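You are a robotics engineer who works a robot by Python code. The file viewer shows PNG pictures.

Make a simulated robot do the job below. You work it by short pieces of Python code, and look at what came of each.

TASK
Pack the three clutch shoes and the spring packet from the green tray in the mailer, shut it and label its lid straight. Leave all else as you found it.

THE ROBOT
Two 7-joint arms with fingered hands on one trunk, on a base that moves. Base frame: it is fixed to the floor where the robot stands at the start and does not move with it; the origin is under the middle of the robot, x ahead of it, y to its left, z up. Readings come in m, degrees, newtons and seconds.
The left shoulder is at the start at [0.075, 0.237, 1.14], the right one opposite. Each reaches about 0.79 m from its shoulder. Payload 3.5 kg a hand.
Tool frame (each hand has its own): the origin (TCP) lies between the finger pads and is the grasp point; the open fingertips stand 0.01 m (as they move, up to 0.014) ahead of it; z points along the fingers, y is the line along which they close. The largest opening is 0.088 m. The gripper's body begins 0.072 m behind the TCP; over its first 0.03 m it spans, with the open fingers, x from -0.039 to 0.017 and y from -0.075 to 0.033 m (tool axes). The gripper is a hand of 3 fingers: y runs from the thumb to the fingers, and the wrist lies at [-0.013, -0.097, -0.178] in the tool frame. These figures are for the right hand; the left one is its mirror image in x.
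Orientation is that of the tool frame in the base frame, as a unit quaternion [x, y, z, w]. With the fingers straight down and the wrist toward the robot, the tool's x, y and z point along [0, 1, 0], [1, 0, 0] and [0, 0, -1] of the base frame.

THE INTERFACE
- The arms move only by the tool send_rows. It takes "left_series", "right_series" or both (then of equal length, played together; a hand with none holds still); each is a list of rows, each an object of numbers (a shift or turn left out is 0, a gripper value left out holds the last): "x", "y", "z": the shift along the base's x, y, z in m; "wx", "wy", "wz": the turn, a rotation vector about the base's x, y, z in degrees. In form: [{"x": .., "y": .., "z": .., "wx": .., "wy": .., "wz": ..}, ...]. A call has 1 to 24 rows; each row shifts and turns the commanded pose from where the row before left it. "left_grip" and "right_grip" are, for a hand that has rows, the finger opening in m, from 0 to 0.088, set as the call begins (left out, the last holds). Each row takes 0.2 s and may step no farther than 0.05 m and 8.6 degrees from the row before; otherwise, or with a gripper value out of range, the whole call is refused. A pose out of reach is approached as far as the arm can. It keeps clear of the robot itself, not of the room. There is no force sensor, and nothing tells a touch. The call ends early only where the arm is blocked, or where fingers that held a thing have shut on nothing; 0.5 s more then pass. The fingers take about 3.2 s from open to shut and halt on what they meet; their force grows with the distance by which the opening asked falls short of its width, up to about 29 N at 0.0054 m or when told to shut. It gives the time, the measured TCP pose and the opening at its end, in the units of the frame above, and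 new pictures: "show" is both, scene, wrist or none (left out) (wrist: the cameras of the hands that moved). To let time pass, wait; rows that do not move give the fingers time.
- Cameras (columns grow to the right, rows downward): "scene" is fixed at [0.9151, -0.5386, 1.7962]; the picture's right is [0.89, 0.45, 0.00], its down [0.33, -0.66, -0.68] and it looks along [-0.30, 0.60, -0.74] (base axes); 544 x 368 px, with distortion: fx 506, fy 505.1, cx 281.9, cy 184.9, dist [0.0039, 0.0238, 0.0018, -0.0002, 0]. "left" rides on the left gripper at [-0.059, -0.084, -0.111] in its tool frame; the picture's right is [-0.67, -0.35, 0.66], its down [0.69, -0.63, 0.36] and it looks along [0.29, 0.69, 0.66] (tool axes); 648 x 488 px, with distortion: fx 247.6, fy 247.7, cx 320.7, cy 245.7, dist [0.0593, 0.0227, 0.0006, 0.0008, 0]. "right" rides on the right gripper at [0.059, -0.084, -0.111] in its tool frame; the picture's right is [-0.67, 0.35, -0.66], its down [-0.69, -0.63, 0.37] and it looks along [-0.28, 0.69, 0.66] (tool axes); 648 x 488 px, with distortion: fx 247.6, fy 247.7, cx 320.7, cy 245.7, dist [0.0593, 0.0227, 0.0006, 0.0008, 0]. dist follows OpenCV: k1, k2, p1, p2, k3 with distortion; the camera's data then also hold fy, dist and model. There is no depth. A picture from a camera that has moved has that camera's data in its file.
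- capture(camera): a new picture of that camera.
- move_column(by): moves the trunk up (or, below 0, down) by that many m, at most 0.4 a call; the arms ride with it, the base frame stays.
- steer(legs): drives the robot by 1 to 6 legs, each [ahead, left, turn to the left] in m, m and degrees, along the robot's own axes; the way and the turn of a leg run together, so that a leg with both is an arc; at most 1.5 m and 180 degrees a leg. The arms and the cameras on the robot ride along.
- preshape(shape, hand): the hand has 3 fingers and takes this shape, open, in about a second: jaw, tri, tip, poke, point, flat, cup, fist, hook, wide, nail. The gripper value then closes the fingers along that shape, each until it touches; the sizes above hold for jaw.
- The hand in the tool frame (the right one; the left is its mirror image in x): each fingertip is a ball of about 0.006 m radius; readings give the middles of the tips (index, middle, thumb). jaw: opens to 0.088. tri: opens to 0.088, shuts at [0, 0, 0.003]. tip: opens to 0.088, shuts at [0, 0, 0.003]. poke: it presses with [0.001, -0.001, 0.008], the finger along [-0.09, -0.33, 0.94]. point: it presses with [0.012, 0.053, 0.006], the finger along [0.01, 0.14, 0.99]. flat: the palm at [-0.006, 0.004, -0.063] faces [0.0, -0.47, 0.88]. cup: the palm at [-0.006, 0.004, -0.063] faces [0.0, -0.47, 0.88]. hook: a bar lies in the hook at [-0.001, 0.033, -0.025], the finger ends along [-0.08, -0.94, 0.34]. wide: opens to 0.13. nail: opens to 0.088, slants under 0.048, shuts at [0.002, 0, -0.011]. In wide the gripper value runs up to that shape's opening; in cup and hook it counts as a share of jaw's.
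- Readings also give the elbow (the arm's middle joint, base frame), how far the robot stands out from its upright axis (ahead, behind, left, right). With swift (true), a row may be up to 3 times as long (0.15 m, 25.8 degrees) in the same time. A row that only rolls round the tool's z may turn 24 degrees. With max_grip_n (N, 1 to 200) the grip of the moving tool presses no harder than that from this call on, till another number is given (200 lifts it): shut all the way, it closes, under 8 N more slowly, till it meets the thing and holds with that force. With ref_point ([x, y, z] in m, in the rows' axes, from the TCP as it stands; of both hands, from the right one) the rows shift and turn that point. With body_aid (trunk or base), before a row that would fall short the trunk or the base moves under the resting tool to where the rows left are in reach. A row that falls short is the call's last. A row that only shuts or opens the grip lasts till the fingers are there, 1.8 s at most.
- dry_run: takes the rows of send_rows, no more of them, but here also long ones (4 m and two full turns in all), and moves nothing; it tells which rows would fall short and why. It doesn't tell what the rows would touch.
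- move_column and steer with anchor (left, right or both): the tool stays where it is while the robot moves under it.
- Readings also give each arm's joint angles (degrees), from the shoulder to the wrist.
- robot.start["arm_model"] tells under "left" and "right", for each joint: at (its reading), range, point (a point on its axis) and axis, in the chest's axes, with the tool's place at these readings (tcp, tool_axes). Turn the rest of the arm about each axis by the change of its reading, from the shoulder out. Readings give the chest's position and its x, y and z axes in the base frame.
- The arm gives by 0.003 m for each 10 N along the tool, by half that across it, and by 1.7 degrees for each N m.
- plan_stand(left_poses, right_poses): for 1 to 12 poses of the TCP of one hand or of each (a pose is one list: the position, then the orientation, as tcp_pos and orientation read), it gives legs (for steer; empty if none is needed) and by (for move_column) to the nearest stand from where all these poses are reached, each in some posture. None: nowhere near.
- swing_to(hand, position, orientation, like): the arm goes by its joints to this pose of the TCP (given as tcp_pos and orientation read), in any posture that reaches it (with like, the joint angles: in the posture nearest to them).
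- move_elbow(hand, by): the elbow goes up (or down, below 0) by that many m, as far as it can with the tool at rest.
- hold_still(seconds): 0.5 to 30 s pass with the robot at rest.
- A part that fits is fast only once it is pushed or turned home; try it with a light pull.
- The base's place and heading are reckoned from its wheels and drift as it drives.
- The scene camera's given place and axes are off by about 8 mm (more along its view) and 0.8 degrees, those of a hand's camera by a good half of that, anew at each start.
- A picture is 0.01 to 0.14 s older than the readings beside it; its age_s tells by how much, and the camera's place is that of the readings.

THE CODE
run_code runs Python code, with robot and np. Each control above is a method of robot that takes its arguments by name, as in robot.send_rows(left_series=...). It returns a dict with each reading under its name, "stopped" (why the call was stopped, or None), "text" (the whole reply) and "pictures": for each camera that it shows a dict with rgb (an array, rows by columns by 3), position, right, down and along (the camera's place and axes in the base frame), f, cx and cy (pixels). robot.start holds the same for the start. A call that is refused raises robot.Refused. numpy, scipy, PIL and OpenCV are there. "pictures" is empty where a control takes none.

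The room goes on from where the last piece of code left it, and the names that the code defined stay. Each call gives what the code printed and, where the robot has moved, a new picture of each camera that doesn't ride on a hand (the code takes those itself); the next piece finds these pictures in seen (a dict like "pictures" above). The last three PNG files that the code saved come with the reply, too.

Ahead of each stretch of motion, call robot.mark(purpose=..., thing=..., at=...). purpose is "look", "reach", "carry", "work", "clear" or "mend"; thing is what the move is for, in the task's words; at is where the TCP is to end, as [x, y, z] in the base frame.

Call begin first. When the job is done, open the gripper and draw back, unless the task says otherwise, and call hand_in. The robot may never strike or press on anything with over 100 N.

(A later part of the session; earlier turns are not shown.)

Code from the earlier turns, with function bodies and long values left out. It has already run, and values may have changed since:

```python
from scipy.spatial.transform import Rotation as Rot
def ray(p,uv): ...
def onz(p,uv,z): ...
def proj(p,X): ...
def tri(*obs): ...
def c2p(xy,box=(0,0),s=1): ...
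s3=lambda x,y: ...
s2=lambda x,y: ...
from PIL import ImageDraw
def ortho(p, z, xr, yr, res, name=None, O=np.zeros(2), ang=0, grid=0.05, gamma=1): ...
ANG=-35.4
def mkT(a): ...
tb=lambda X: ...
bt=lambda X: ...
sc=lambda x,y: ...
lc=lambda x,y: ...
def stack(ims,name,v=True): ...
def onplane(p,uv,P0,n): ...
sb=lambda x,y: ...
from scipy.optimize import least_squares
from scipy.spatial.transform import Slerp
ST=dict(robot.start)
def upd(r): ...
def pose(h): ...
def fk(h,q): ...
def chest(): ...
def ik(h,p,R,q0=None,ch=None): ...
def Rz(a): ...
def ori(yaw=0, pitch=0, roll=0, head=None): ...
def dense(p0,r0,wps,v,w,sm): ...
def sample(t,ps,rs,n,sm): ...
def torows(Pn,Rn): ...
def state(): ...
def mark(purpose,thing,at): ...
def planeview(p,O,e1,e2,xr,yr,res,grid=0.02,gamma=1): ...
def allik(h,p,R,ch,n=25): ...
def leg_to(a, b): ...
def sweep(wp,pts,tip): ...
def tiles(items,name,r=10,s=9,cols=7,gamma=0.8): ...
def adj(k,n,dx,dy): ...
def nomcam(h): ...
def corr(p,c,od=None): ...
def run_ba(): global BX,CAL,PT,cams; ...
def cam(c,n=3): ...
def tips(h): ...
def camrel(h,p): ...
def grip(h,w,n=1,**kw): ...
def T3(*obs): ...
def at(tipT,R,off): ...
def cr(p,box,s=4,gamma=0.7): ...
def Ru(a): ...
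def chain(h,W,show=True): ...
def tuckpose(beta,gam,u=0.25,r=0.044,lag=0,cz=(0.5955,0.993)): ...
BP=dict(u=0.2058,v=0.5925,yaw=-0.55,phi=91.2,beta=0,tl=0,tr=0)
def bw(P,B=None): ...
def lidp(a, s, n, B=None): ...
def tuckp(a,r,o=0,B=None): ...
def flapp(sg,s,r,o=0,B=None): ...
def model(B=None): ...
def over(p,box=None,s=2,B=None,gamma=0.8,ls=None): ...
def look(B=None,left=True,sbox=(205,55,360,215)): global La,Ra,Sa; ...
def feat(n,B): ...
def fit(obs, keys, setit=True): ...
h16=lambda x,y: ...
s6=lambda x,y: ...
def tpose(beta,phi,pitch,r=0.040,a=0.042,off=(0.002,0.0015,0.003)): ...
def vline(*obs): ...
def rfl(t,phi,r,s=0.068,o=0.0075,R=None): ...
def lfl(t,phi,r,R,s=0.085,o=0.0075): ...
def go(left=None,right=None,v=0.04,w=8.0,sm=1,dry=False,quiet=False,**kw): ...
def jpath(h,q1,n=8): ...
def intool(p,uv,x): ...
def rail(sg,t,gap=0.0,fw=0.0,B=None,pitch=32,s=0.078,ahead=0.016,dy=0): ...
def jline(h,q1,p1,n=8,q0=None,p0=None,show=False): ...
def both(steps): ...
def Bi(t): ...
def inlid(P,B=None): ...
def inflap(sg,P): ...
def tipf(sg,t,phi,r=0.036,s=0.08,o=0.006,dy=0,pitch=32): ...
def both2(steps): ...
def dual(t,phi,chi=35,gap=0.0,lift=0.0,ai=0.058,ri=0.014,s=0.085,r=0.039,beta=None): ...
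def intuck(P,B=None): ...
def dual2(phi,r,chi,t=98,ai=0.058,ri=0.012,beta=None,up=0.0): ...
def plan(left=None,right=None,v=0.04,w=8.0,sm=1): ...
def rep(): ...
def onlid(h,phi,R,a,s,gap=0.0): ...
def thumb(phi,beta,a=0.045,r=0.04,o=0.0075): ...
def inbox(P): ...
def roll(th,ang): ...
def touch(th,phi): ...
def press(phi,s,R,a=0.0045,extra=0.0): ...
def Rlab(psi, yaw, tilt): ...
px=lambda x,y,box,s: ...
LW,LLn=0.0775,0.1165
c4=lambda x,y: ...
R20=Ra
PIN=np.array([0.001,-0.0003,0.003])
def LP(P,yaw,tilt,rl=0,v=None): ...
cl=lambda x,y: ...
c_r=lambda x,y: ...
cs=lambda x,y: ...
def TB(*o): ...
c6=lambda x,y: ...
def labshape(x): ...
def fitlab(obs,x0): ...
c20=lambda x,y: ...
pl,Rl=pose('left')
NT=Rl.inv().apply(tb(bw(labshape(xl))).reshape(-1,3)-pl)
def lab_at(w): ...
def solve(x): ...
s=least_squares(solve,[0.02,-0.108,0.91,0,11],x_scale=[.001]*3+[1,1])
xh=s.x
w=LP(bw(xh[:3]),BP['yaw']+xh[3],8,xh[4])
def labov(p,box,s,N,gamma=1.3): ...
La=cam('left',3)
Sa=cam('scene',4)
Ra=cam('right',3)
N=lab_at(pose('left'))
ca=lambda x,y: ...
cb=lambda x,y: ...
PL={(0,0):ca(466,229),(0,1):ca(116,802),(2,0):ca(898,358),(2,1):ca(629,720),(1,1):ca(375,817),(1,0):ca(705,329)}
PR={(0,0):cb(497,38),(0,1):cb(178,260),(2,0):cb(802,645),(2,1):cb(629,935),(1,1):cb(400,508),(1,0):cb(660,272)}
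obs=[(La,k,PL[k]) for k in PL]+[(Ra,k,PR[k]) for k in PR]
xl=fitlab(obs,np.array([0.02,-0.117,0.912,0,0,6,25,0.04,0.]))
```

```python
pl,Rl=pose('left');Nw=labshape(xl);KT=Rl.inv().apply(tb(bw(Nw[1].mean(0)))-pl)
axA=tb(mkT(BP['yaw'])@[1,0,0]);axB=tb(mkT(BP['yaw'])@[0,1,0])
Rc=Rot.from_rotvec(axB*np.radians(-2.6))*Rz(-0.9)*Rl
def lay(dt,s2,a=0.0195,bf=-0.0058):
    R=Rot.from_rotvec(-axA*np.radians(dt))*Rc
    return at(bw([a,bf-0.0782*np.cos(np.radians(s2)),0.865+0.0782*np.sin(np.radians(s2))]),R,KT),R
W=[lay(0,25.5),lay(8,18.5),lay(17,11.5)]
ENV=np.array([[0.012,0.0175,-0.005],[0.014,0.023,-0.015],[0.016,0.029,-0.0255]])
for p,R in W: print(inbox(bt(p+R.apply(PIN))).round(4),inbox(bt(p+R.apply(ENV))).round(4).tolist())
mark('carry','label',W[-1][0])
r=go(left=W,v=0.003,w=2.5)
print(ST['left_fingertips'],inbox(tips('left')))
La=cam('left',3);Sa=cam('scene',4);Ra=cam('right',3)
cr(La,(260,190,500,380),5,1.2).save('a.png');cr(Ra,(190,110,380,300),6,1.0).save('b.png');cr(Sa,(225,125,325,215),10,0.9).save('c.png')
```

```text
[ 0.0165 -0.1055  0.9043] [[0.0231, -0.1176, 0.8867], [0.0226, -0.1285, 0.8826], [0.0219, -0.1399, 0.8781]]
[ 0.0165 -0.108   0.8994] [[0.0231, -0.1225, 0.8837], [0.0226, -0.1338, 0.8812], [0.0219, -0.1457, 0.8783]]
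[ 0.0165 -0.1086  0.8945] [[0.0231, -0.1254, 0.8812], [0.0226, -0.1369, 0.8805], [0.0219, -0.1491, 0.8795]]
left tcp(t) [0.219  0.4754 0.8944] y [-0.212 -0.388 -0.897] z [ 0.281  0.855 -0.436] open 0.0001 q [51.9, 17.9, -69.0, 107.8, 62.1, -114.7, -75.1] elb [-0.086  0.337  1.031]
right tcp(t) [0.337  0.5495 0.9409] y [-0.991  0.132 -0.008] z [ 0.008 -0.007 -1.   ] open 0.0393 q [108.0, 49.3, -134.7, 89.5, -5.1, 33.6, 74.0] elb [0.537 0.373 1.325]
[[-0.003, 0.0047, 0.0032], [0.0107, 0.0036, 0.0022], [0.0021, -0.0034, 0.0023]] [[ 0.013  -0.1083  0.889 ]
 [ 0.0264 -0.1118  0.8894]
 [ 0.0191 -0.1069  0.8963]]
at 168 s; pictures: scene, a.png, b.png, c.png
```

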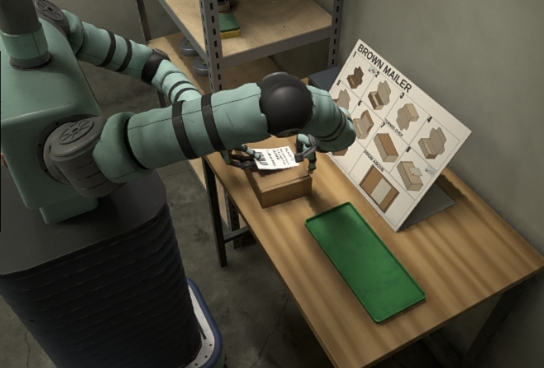

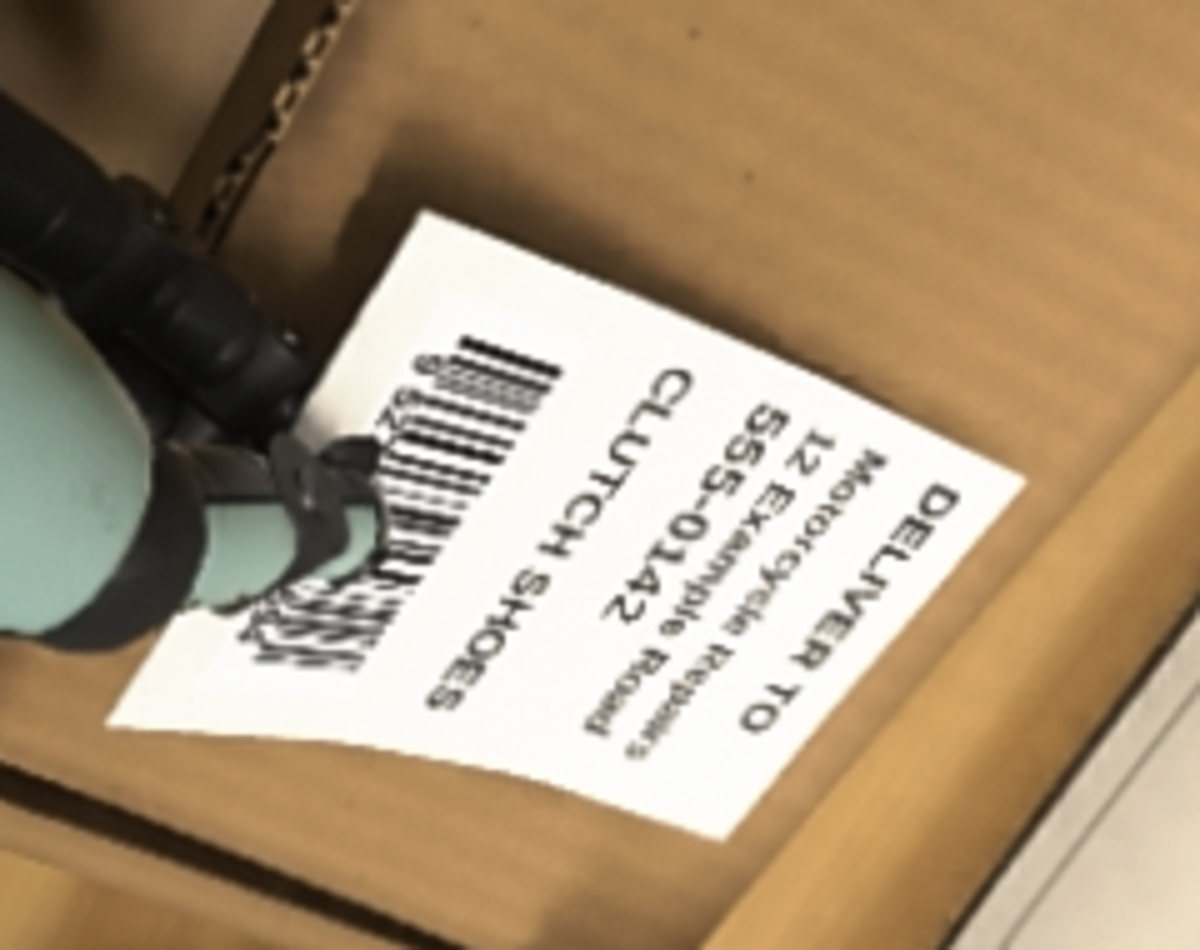

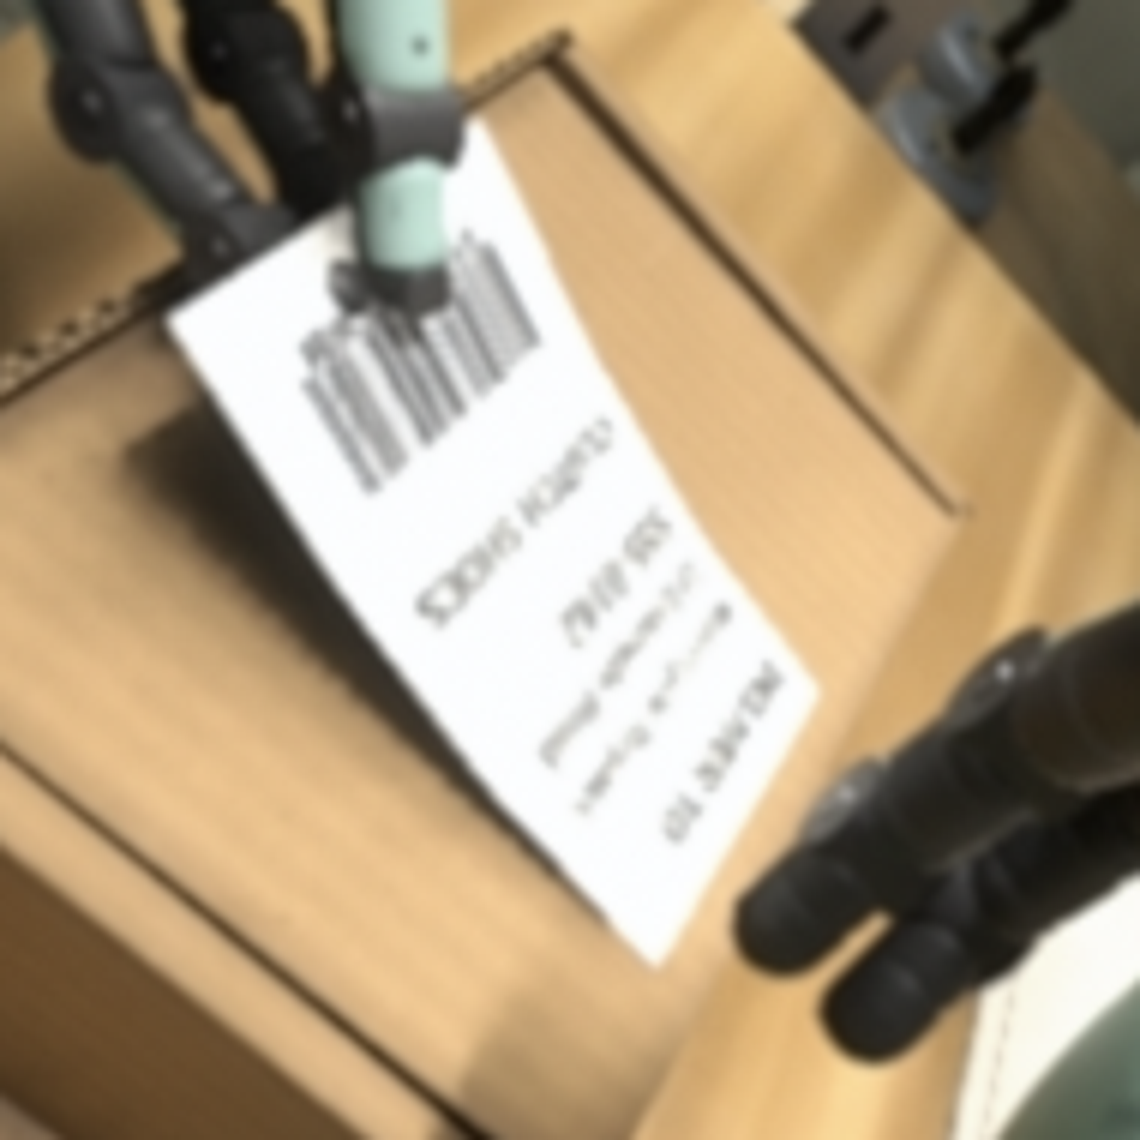

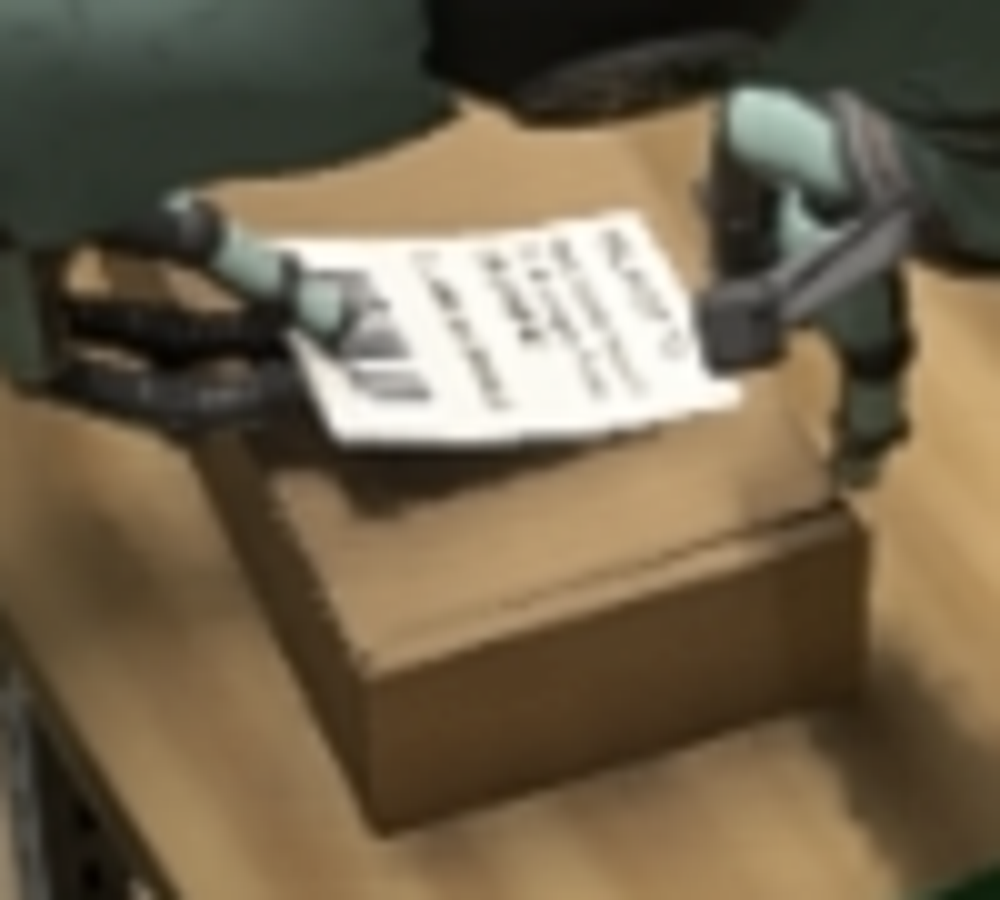

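```python
ca=lambda x,y:px(x,y,(260,190),5);cb=lambda x,y:px(x,y,(190,110),6)
PL={(0,0):ca(423,207),(0,1):ca(103,725),(2,0):ca(1028,481),(2,1):ca(724,842)}
PR={(0,0):cb(480,115),(0,1):cb(163,317),(2,0):cb(822,690),(2,1):cb(657,971)}
for k in PL: print(k,TB((La,PL[k]),(Ra,PR[k])))
for p,P in ((Ra,PR),(La,PL)):
    q=[inbox(bt(onz(p,P[k],0.8652))).round(4) for k in [(2,0),(2,1)]];print(q,np.degrees(np.arctan2(*(q[1]-q[0])[1::-1])))
q=[inbox(bt(onz(La,ca(*x),0.8645))).round(4) for x in [(1195,365),(705,940)]];print('hinge edge',q,np.degrees(np.arctan2(*(q[1]-q[0])[1::-1])))
O=tb([BP['u'],BP['v'],0])[:2]
ortho(Ra,0.8648,(-0.12,0.12),(-0.145,0.015),0.00022,'a.png',O=O,ang=ANG+BP['yaw'],grid=0.02)
ortho(La,0.8648,(-0.12,0.12),(-0.145,0.015),0.00022,'b.png',O=O,ang=ANG+BP['yaw'],grid=0.02)
```

```text
(0, 0) (array([-0.0183, -0.1177,  0.8943]), [0.0, 0.0])
(0, 1) (array([ 0.0592, -0.1178,  0.8934]), [0.0001, 0.0001])
(2, 0) (array([-0.0185, -0.0076,  0.8653]), [0.0004, 0.0004])
(2, 1) (array([ 0.0582, -0.0075,  0.8646]), [0.0004, 0.0004])
[array([-0.0182, -0.008 ,  0.8652]), array([ 0.059 , -0.0081,  0.8652])] -0.07421728946584787
[array([-0.0186, -0.007 ,  0.8652]), array([ 0.0578, -0.0075,  0.8652])] -0.37496702572991425
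hinge edge [array([-0.0443,  0.002 ,  0.8645]), array([0.077 , 0.0024, 0.8645])] 0.18893840670076298
at 168 s; pictures: a.png, b.png
```

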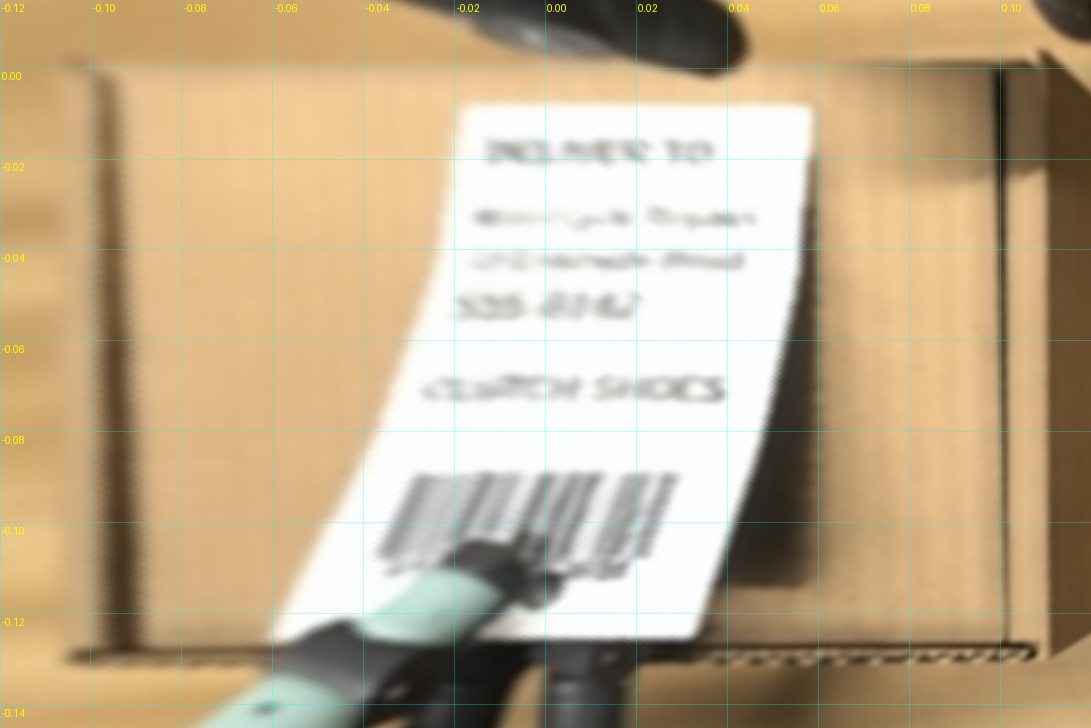

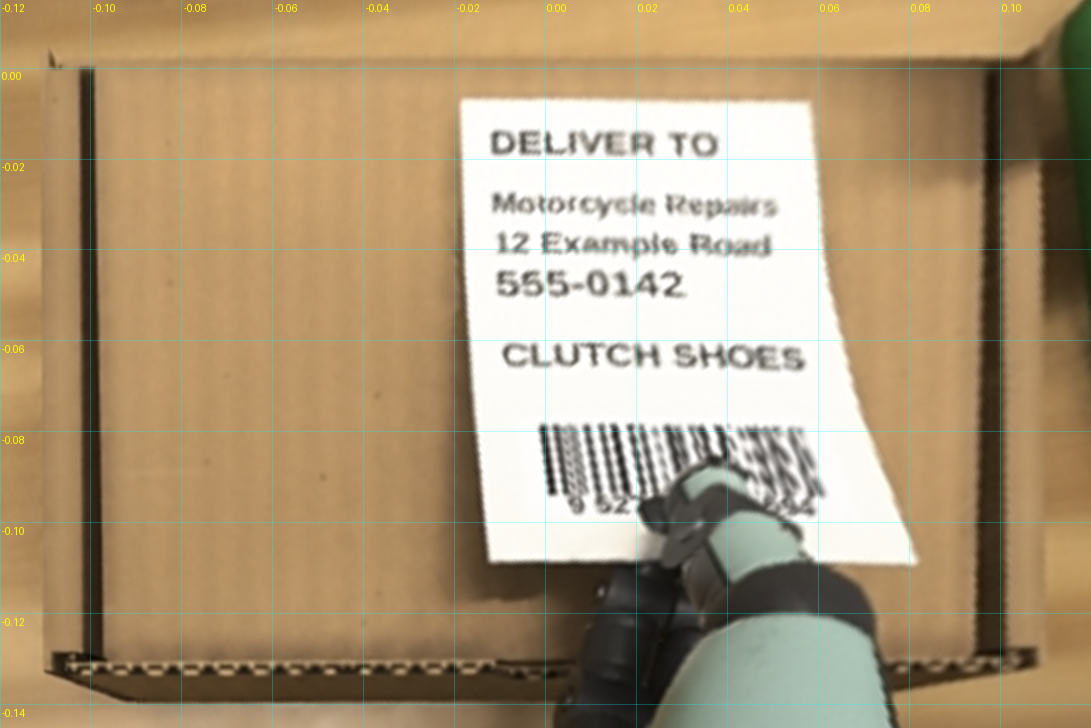

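```python
FR_=np.array(ST['right_fingertips']);print(FR_)
Rp2=ori(BP['yaw']+90,1.8,0);MID=(FR_[:2].mean(0)+FR_[2])/2
def dab(b,h,a=0.02,R=None):
    R=R or Rp2
    return at(bw([a,b,0.865+0.04*b+0.006+h]),R,MID),R
w=dab(-0.024,0);print(inbox(bt(w[0]+w[1].apply(FR_))).round(4))
pl,Rl=pose('left')
mark('reach','label',dab(-0.024,0.008)[0])
r=go(right=[dab(-0.022,0.05,0.06),dab(-0.024,0.025,0.024)+(0.018,),dab(-0.024,0.008)+(0.008,)],left=[(pl+axB*0.0015,Rl)],v=0.025)
print(inbox(tips('right')),inbox(tips('left')))
w=dab(-0.024,-0.0015)
mark('work','label',w[0])
r=go(right=[w],v=0.003)
print(inbox(tips('right')),ST['right_fingertips'])
La=cam('left',3);Sa=cam('scene',2);Ra=cam('right',3)
cr(La,(260,190,520,420),4.5,1.1).save('a.png');cr(Ra,(100,60,420,420),3.2,1.0).save('b.png')
ortho(La,0.8648,(-0.12,0.12),(-0.145,0.015),0.00022,'c.png',O=O,ang=ANG+BP['yaw'],grid=0.02)
```

```text
[[ 0.0042  0.0262  0.0029]
 [-0.0087  0.0258  0.0034]
 [-0.0002 -0.026   0.0015]]
[[-0.0062 -0.0294  0.8703]
 [-0.0058 -0.0165  0.8698]
 [ 0.046  -0.025   0.87  ]]
left tcp(t) [0.2207 0.4767 0.8949] y [-0.212 -0.388 -0.897] z [ 0.281  0.855 -0.436] open 0.0001 q [52.0, 17.8, -69.0, 107.5, 62.0, -114.4, -75.4] elb [-0.084  0.338  1.032]
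right tcp(t) [0.234  0.5601 0.8819] y [-0.99   0.136  0.031] z [-0.031  0.007 -1.   ] open 0.0393 q [99.0, 33.6, -127.7, 79.2, 0.2, 24.9, 78.2] elb [0.47  0.4   1.263]
[[-0.0064 -0.0281  0.8798]
 [-0.0059 -0.0152  0.8793]
 [ 0.0459 -0.0239  0.8796]] [[ 0.0146 -0.1069  0.8895]
 [ 0.0279 -0.1103  0.8899]
 [ 0.0207 -0.1055  0.8968]]
left tcp(t) [0.2205 0.4766 0.8945] y [-0.211 -0.385 -0.899] z [ 0.279  0.857 -0.433] open 0.0001 q [52.0, 17.8, -69.0, 107.1, 61.8, -114.0, -75.8] elb [-0.084  0.338  1.032]
right tcp(t) [0.2333 0.5585 0.8755] y [-0.991  0.13   0.023] z [-0.022  0.006 -1.   ] open 0.0399 q [98.3, 32.7, -127.9, 77.9, -0.1, 25.5, 78.0] elb [0.468 0.4   1.257]
OFF right [-0.0007 -0.0004  0.0046] clock: 171.6
left_tcp_pos: [0.4558, 0.2608, 0.8945]
left_orientation: [0.74, -0.411, 0.22, -0.485]
left_opening: 0.0001
left_shape: jaw
left_fingertips: [[-0.003, 0.0047, 0.0032], [0.0107, 0.0036, 0.0
[[-0.0068 -0.0299  0.8732]
 [-0.0064 -0.017   0.8727]
 [ 0.0454 -0.0254  0.8734]] [[0.0042, 0.0262, 0.0029], [-0.0087, 0.0258, 0.0034], [-0.0002, -0.026, 0.0015]]
at 172 s; pictures: scene, a.png, b.png, c.png
```

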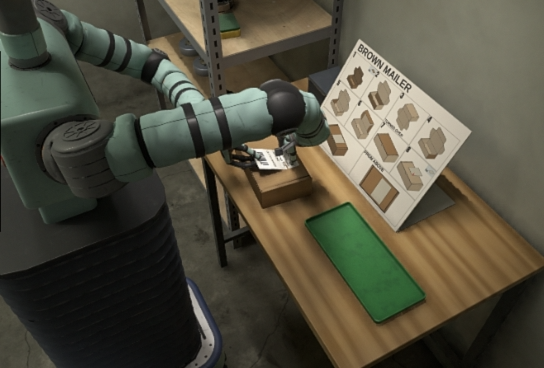

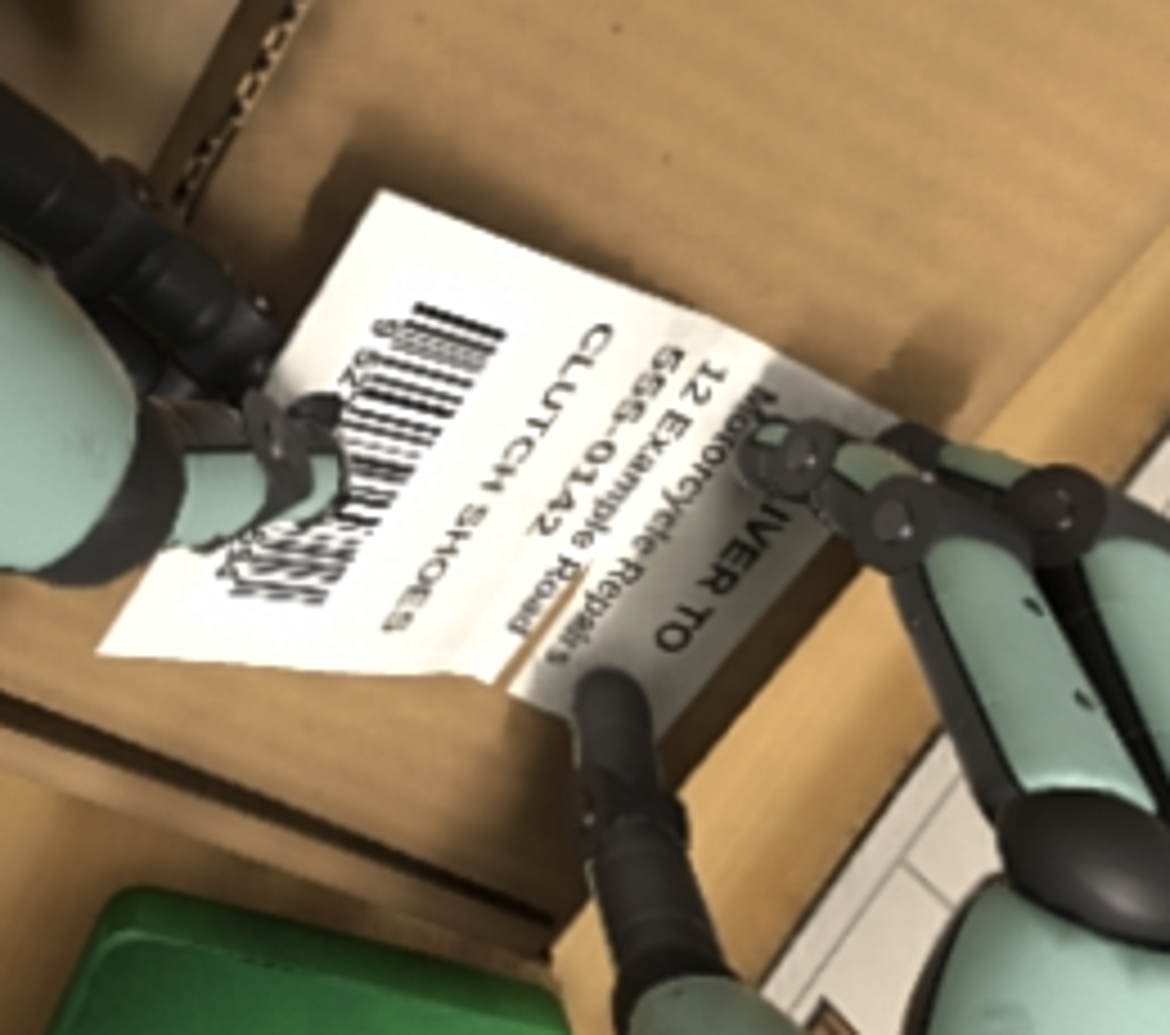

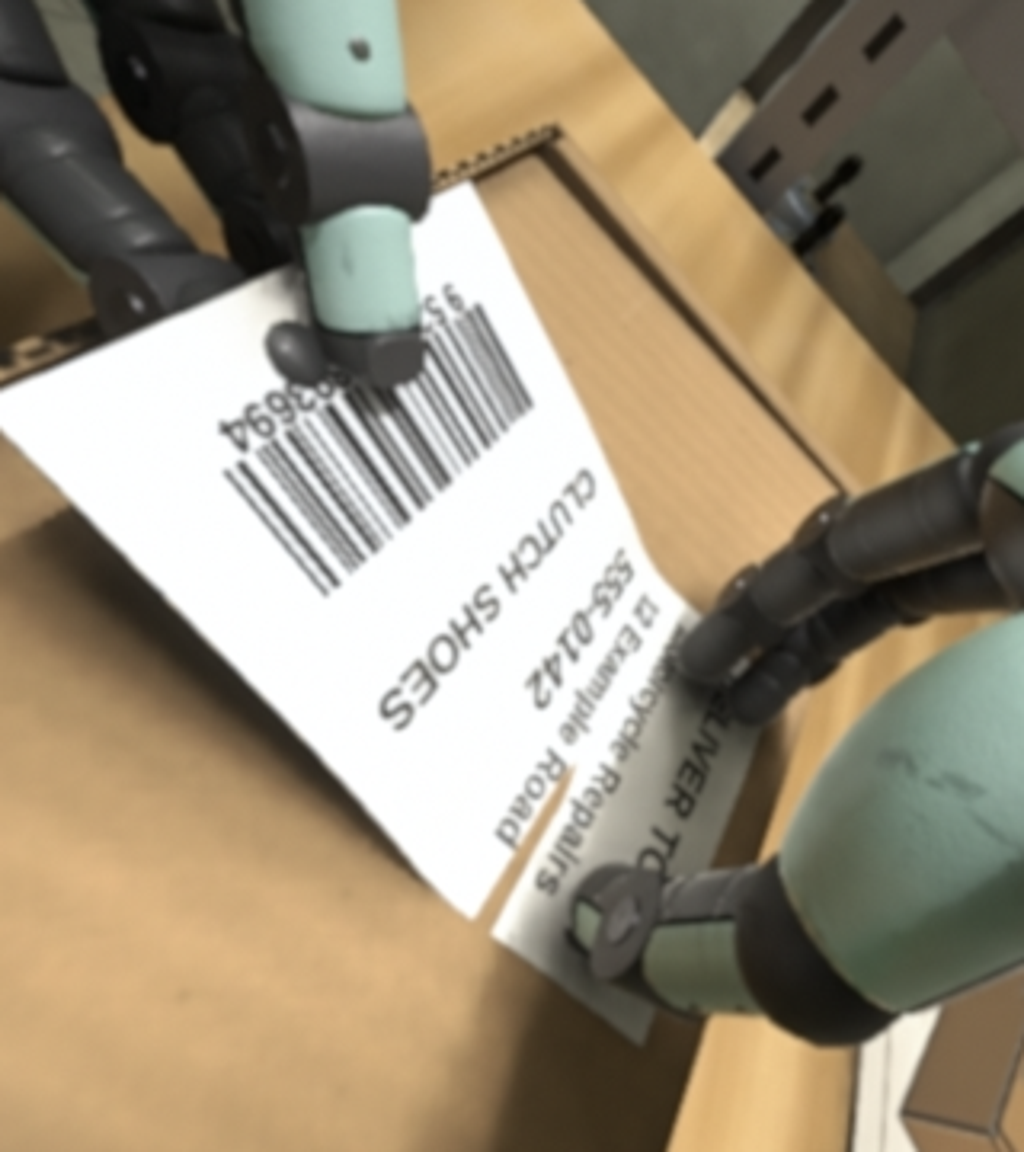

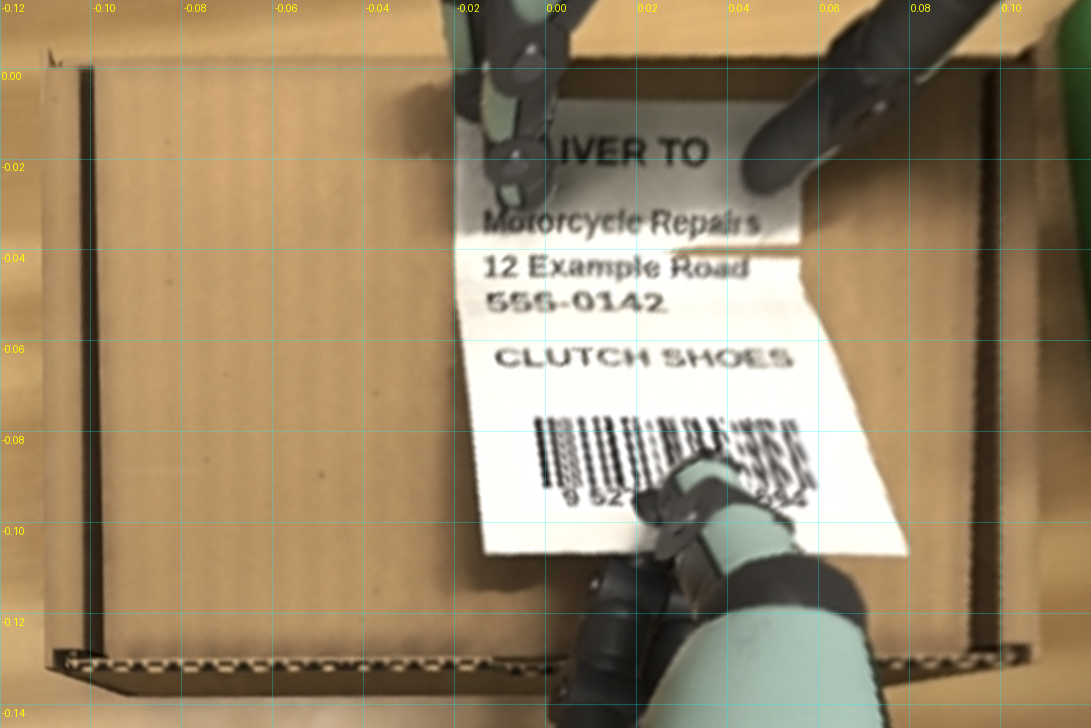

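```python
pl,Rl=pose('left');up=np.array([0,0,1.])
Rend=Rlab(-15,BP['yaw'],22)
W=[(pl+up*0.005,Rl,0.0017),(pl+up*0.010-axB*0.022,Rl,0.007),(pl+up*0.02-axB*0.05-axA*0.015,Rl,0.016),(tb([0.14,0.425,0.95]),Slerp([0,1],Rot.concatenate([Rl,Rend]))(0.6)),(tb([0.07,0.44,0.975]),Rend)]
chain('left',W)
mark('clear','label',W[-1][0])
r=go(left=W,v=0.03,left_grip=0.016)
print(inbox(tips('right')),ST['right_fingertips'])
La=cam('left',3);Sa=cam('scene',2);Ra=cam('right',3)
cr(La,(0,0,648,488),1.7,1.0).save('a.png');cr(Ra,(40,60,420,420),3,1.0).save('b.png')
ortho(Ra,0.8635,(-0.12,0.12),(-0.145,0.015),0.00022,'c.png',O=O,ang=ANG+BP['yaw'],grid=0.02)
```

```text
[0.22  0.477 0.9  ] [  52.   18.  -68.  107.   62. -114.  -76.] err 0.0 elb [-0.08  0.34  1.03] wr [0.203 0.357 1.063]
[0.218 0.455 0.904] [  51.   18.  -69.  111.   64. -119.  -71.] err 0.0 elb [-0.08  0.33  1.03] wr [0.2   0.335 1.068]
[0.199 0.429 0.914] [  49.   21.  -70.  119.   67. -126.  -65.] err 0.0 elb [-0.1   0.33  1.02] wr [0.182 0.31  1.078]
[0.14  0.425 0.95 ] [  46.   35.  -63.  134.   68. -119.  -70.] err 0.0 elb [-0.18  0.31  1.04] wr [0.103 0.305 1.109]
[0.07  0.44  0.975] [  39.   52.  -51.  141.   69. -102.  -85.] err 0.0 elb [-0.26  0.27  1.07] wr [0.02 0.32 1.13]
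left tcp(t) [0.0692 0.44   0.9758] y [-0.049 -0.371 -0.927] z [ 0.38   0.852 -0.361] open 0.0151 q [39.9, 52.5, -51.8, 141.9, 68.8, -102.3, -84.4] elb [-0.26   0.273  1.077]
right tcp(t) [0.2329 0.5576 0.8757] y [-0.991  0.132  0.021] z [-0.02   0.005 -1.   ] open 0.0409 q [98.3, 32.4, -128.1, 77.6, -0.1, 25.6, 78.1] elb [0.467 0.405 1.258]
[[-0.007  -0.0308  0.8733]
 [-0.0067 -0.0179  0.8729]
 [ 0.0465 -0.0264  0.8723]] [[0.0042, 0.0262, 0.0029], [-0.0087, 0.0258, 0.0034], [-0.0002, -0.0274, 0.0028]]
at 176 s; pictures: scene, a.png, b.png, c.png
```

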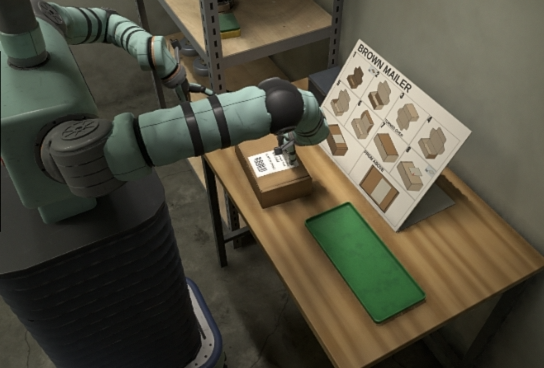

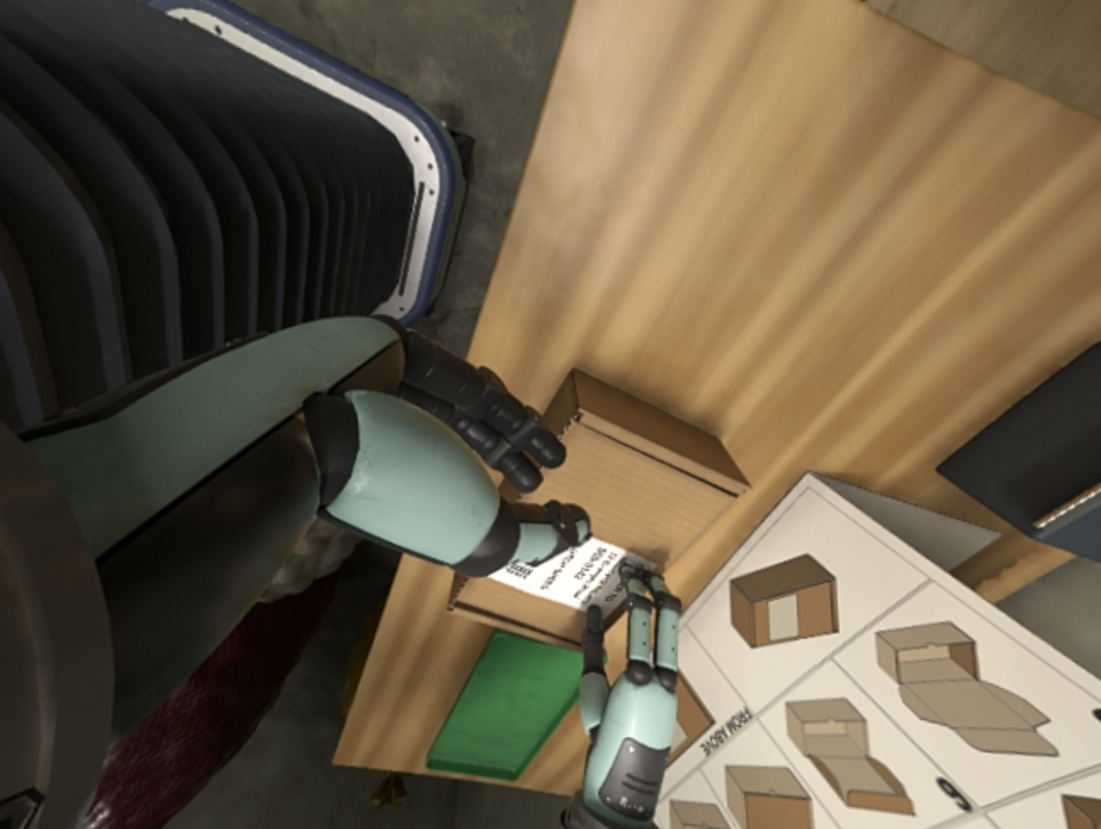

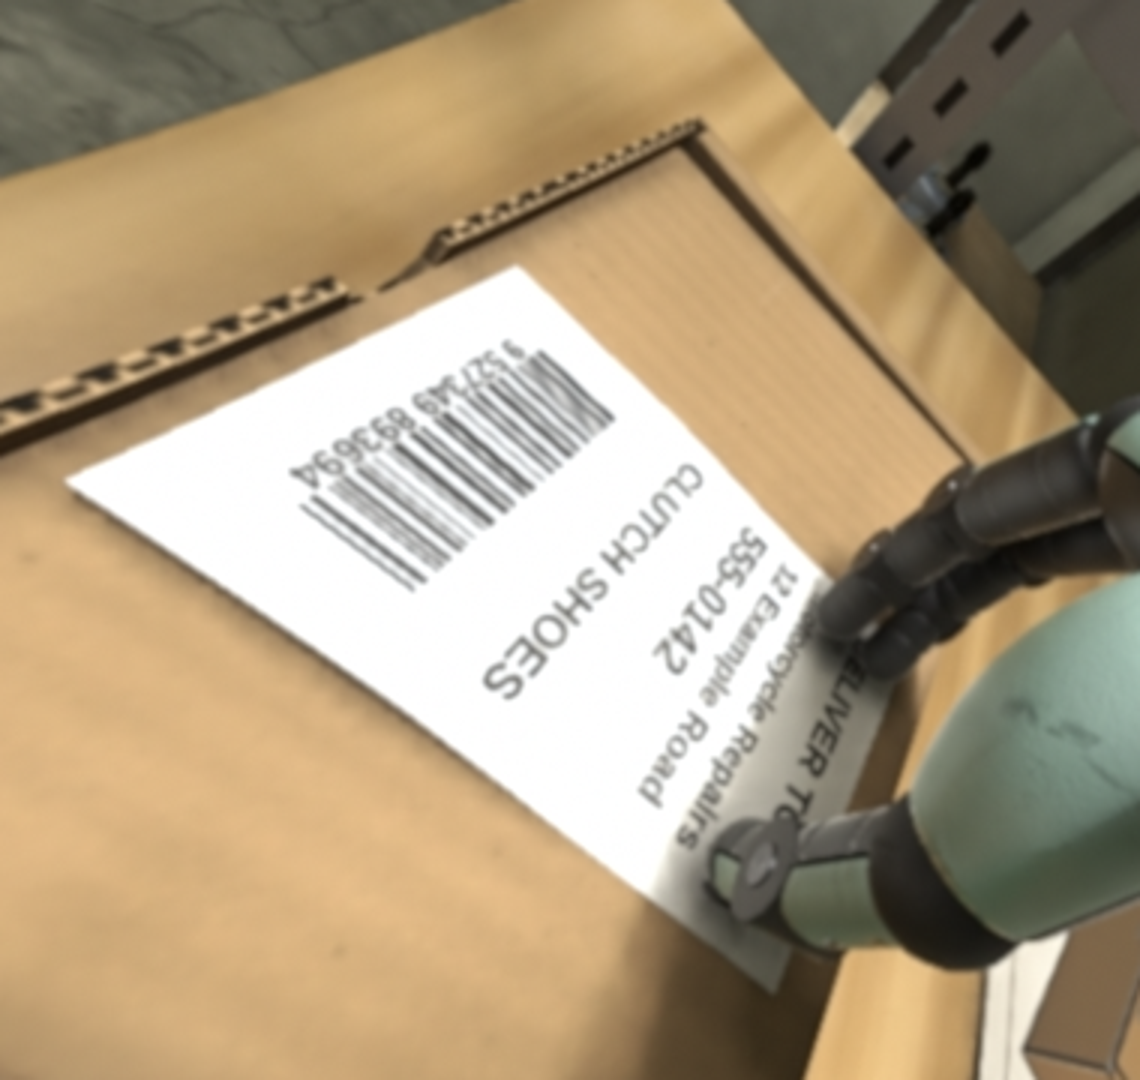

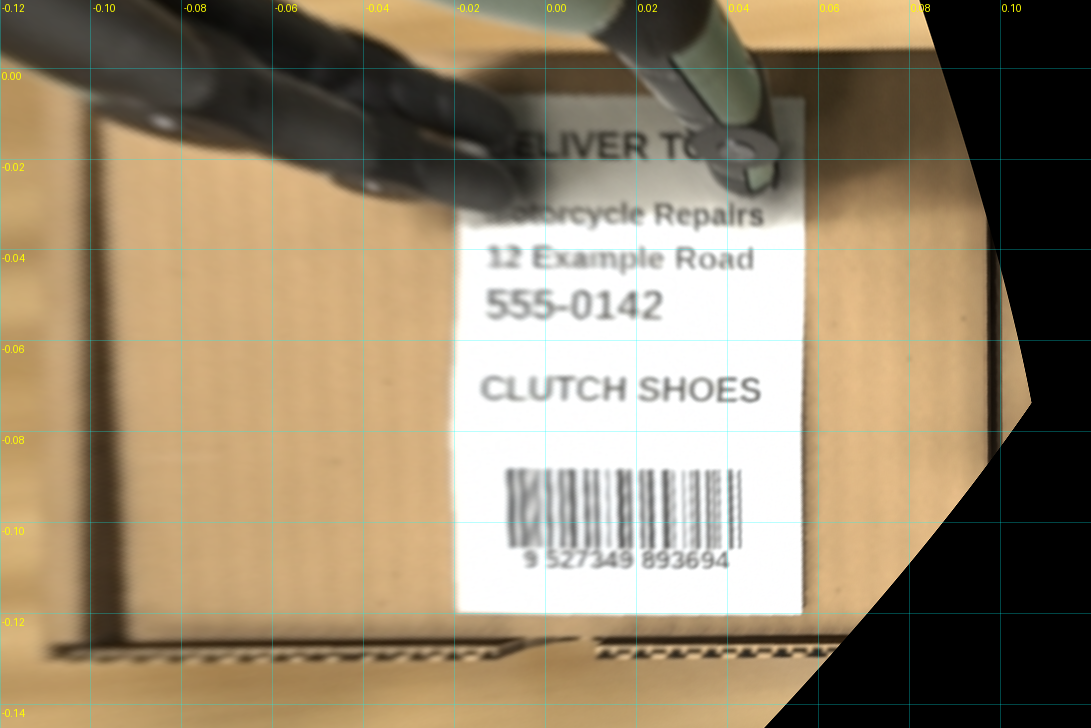

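```python
def row(db=0,dz=0,da=0):
    d=axB*db+axA*da+up*dz;return dict(x=float(d[0]),y=float(d[1]),z=float(d[2]))
def hop(db,dz): return [row(0,0.006),row(db*0.2,0.005),row(db*0.55,0.001),row(db*0.25,-0.004),row(0,-0.005),row(0,-0.003+dz),row(),row()]
pr_,Rr_=pose('right')
mark('work','label',pr_-axB*0.038-up*0.001)
r=upd(robot.send_rows(right_series=hop(-0.039,-0.0012)));print(inbox(tips('right')),ST['right_fingertips'])
R30=cam('right',2)
mark('work','label',pr_-axB*0.078-up*0.002)
r=upd(robot.send_rows(right_series=hop(-0.040,-0.0014)));print(inbox(tips('right')),ST['right_fingertips'])
state()
La=cam('left',3);Ra=cam('right',3)
cr(R30,(40,60,460,488),2.5,1.0).save('a.png');cr(Ra,(40,60,460,488),2.5,1.0).save('b.png');cr(La,(240,200,460,400),5,1.0).save('c.png')
```

```text
[[-0.0064 -0.0701  0.8726]
 [-0.006  -0.0572  0.8721]
 [ 0.0481 -0.0662  0.8718]] [[0.0042, 0.0262, 0.0029], [-0.0087, 0.0258, 0.0034], [0.0004, -0.0283, 0.0025]]
[[-0.0075 -0.111   0.8693]
 [-0.0071 -0.0981  0.8688]
 [ 0.0462 -0.1078  0.8691]] [[0.0042, 0.0262, 0.0029], [-0.0087, 0.0258, 0.0034], [0.001, -0.0275, 0.0019]]
left tcp(t) [0.0696 0.4401 0.9756] y [-0.047 -0.372 -0.927] z [ 0.379  0.852 -0.362] open 0.0151 q [39.7, 52.5, -51.8, 142.0, 68.6, -102.2, -84.4] elb [-0.26   0.273  1.074]
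right tcp(t) [0.2219 0.4782 0.8716] y [-0.991  0.132  0.022] z [-0.021  0.003 -1.   ] open 0.0408 q [99.8, 37.3, -127.1, 98.6, 4.6, 6.8, 81.0] elb [0.488 0.397 1.274]
at 180 s; pictures: scene, a.png, b.png, c.png
```

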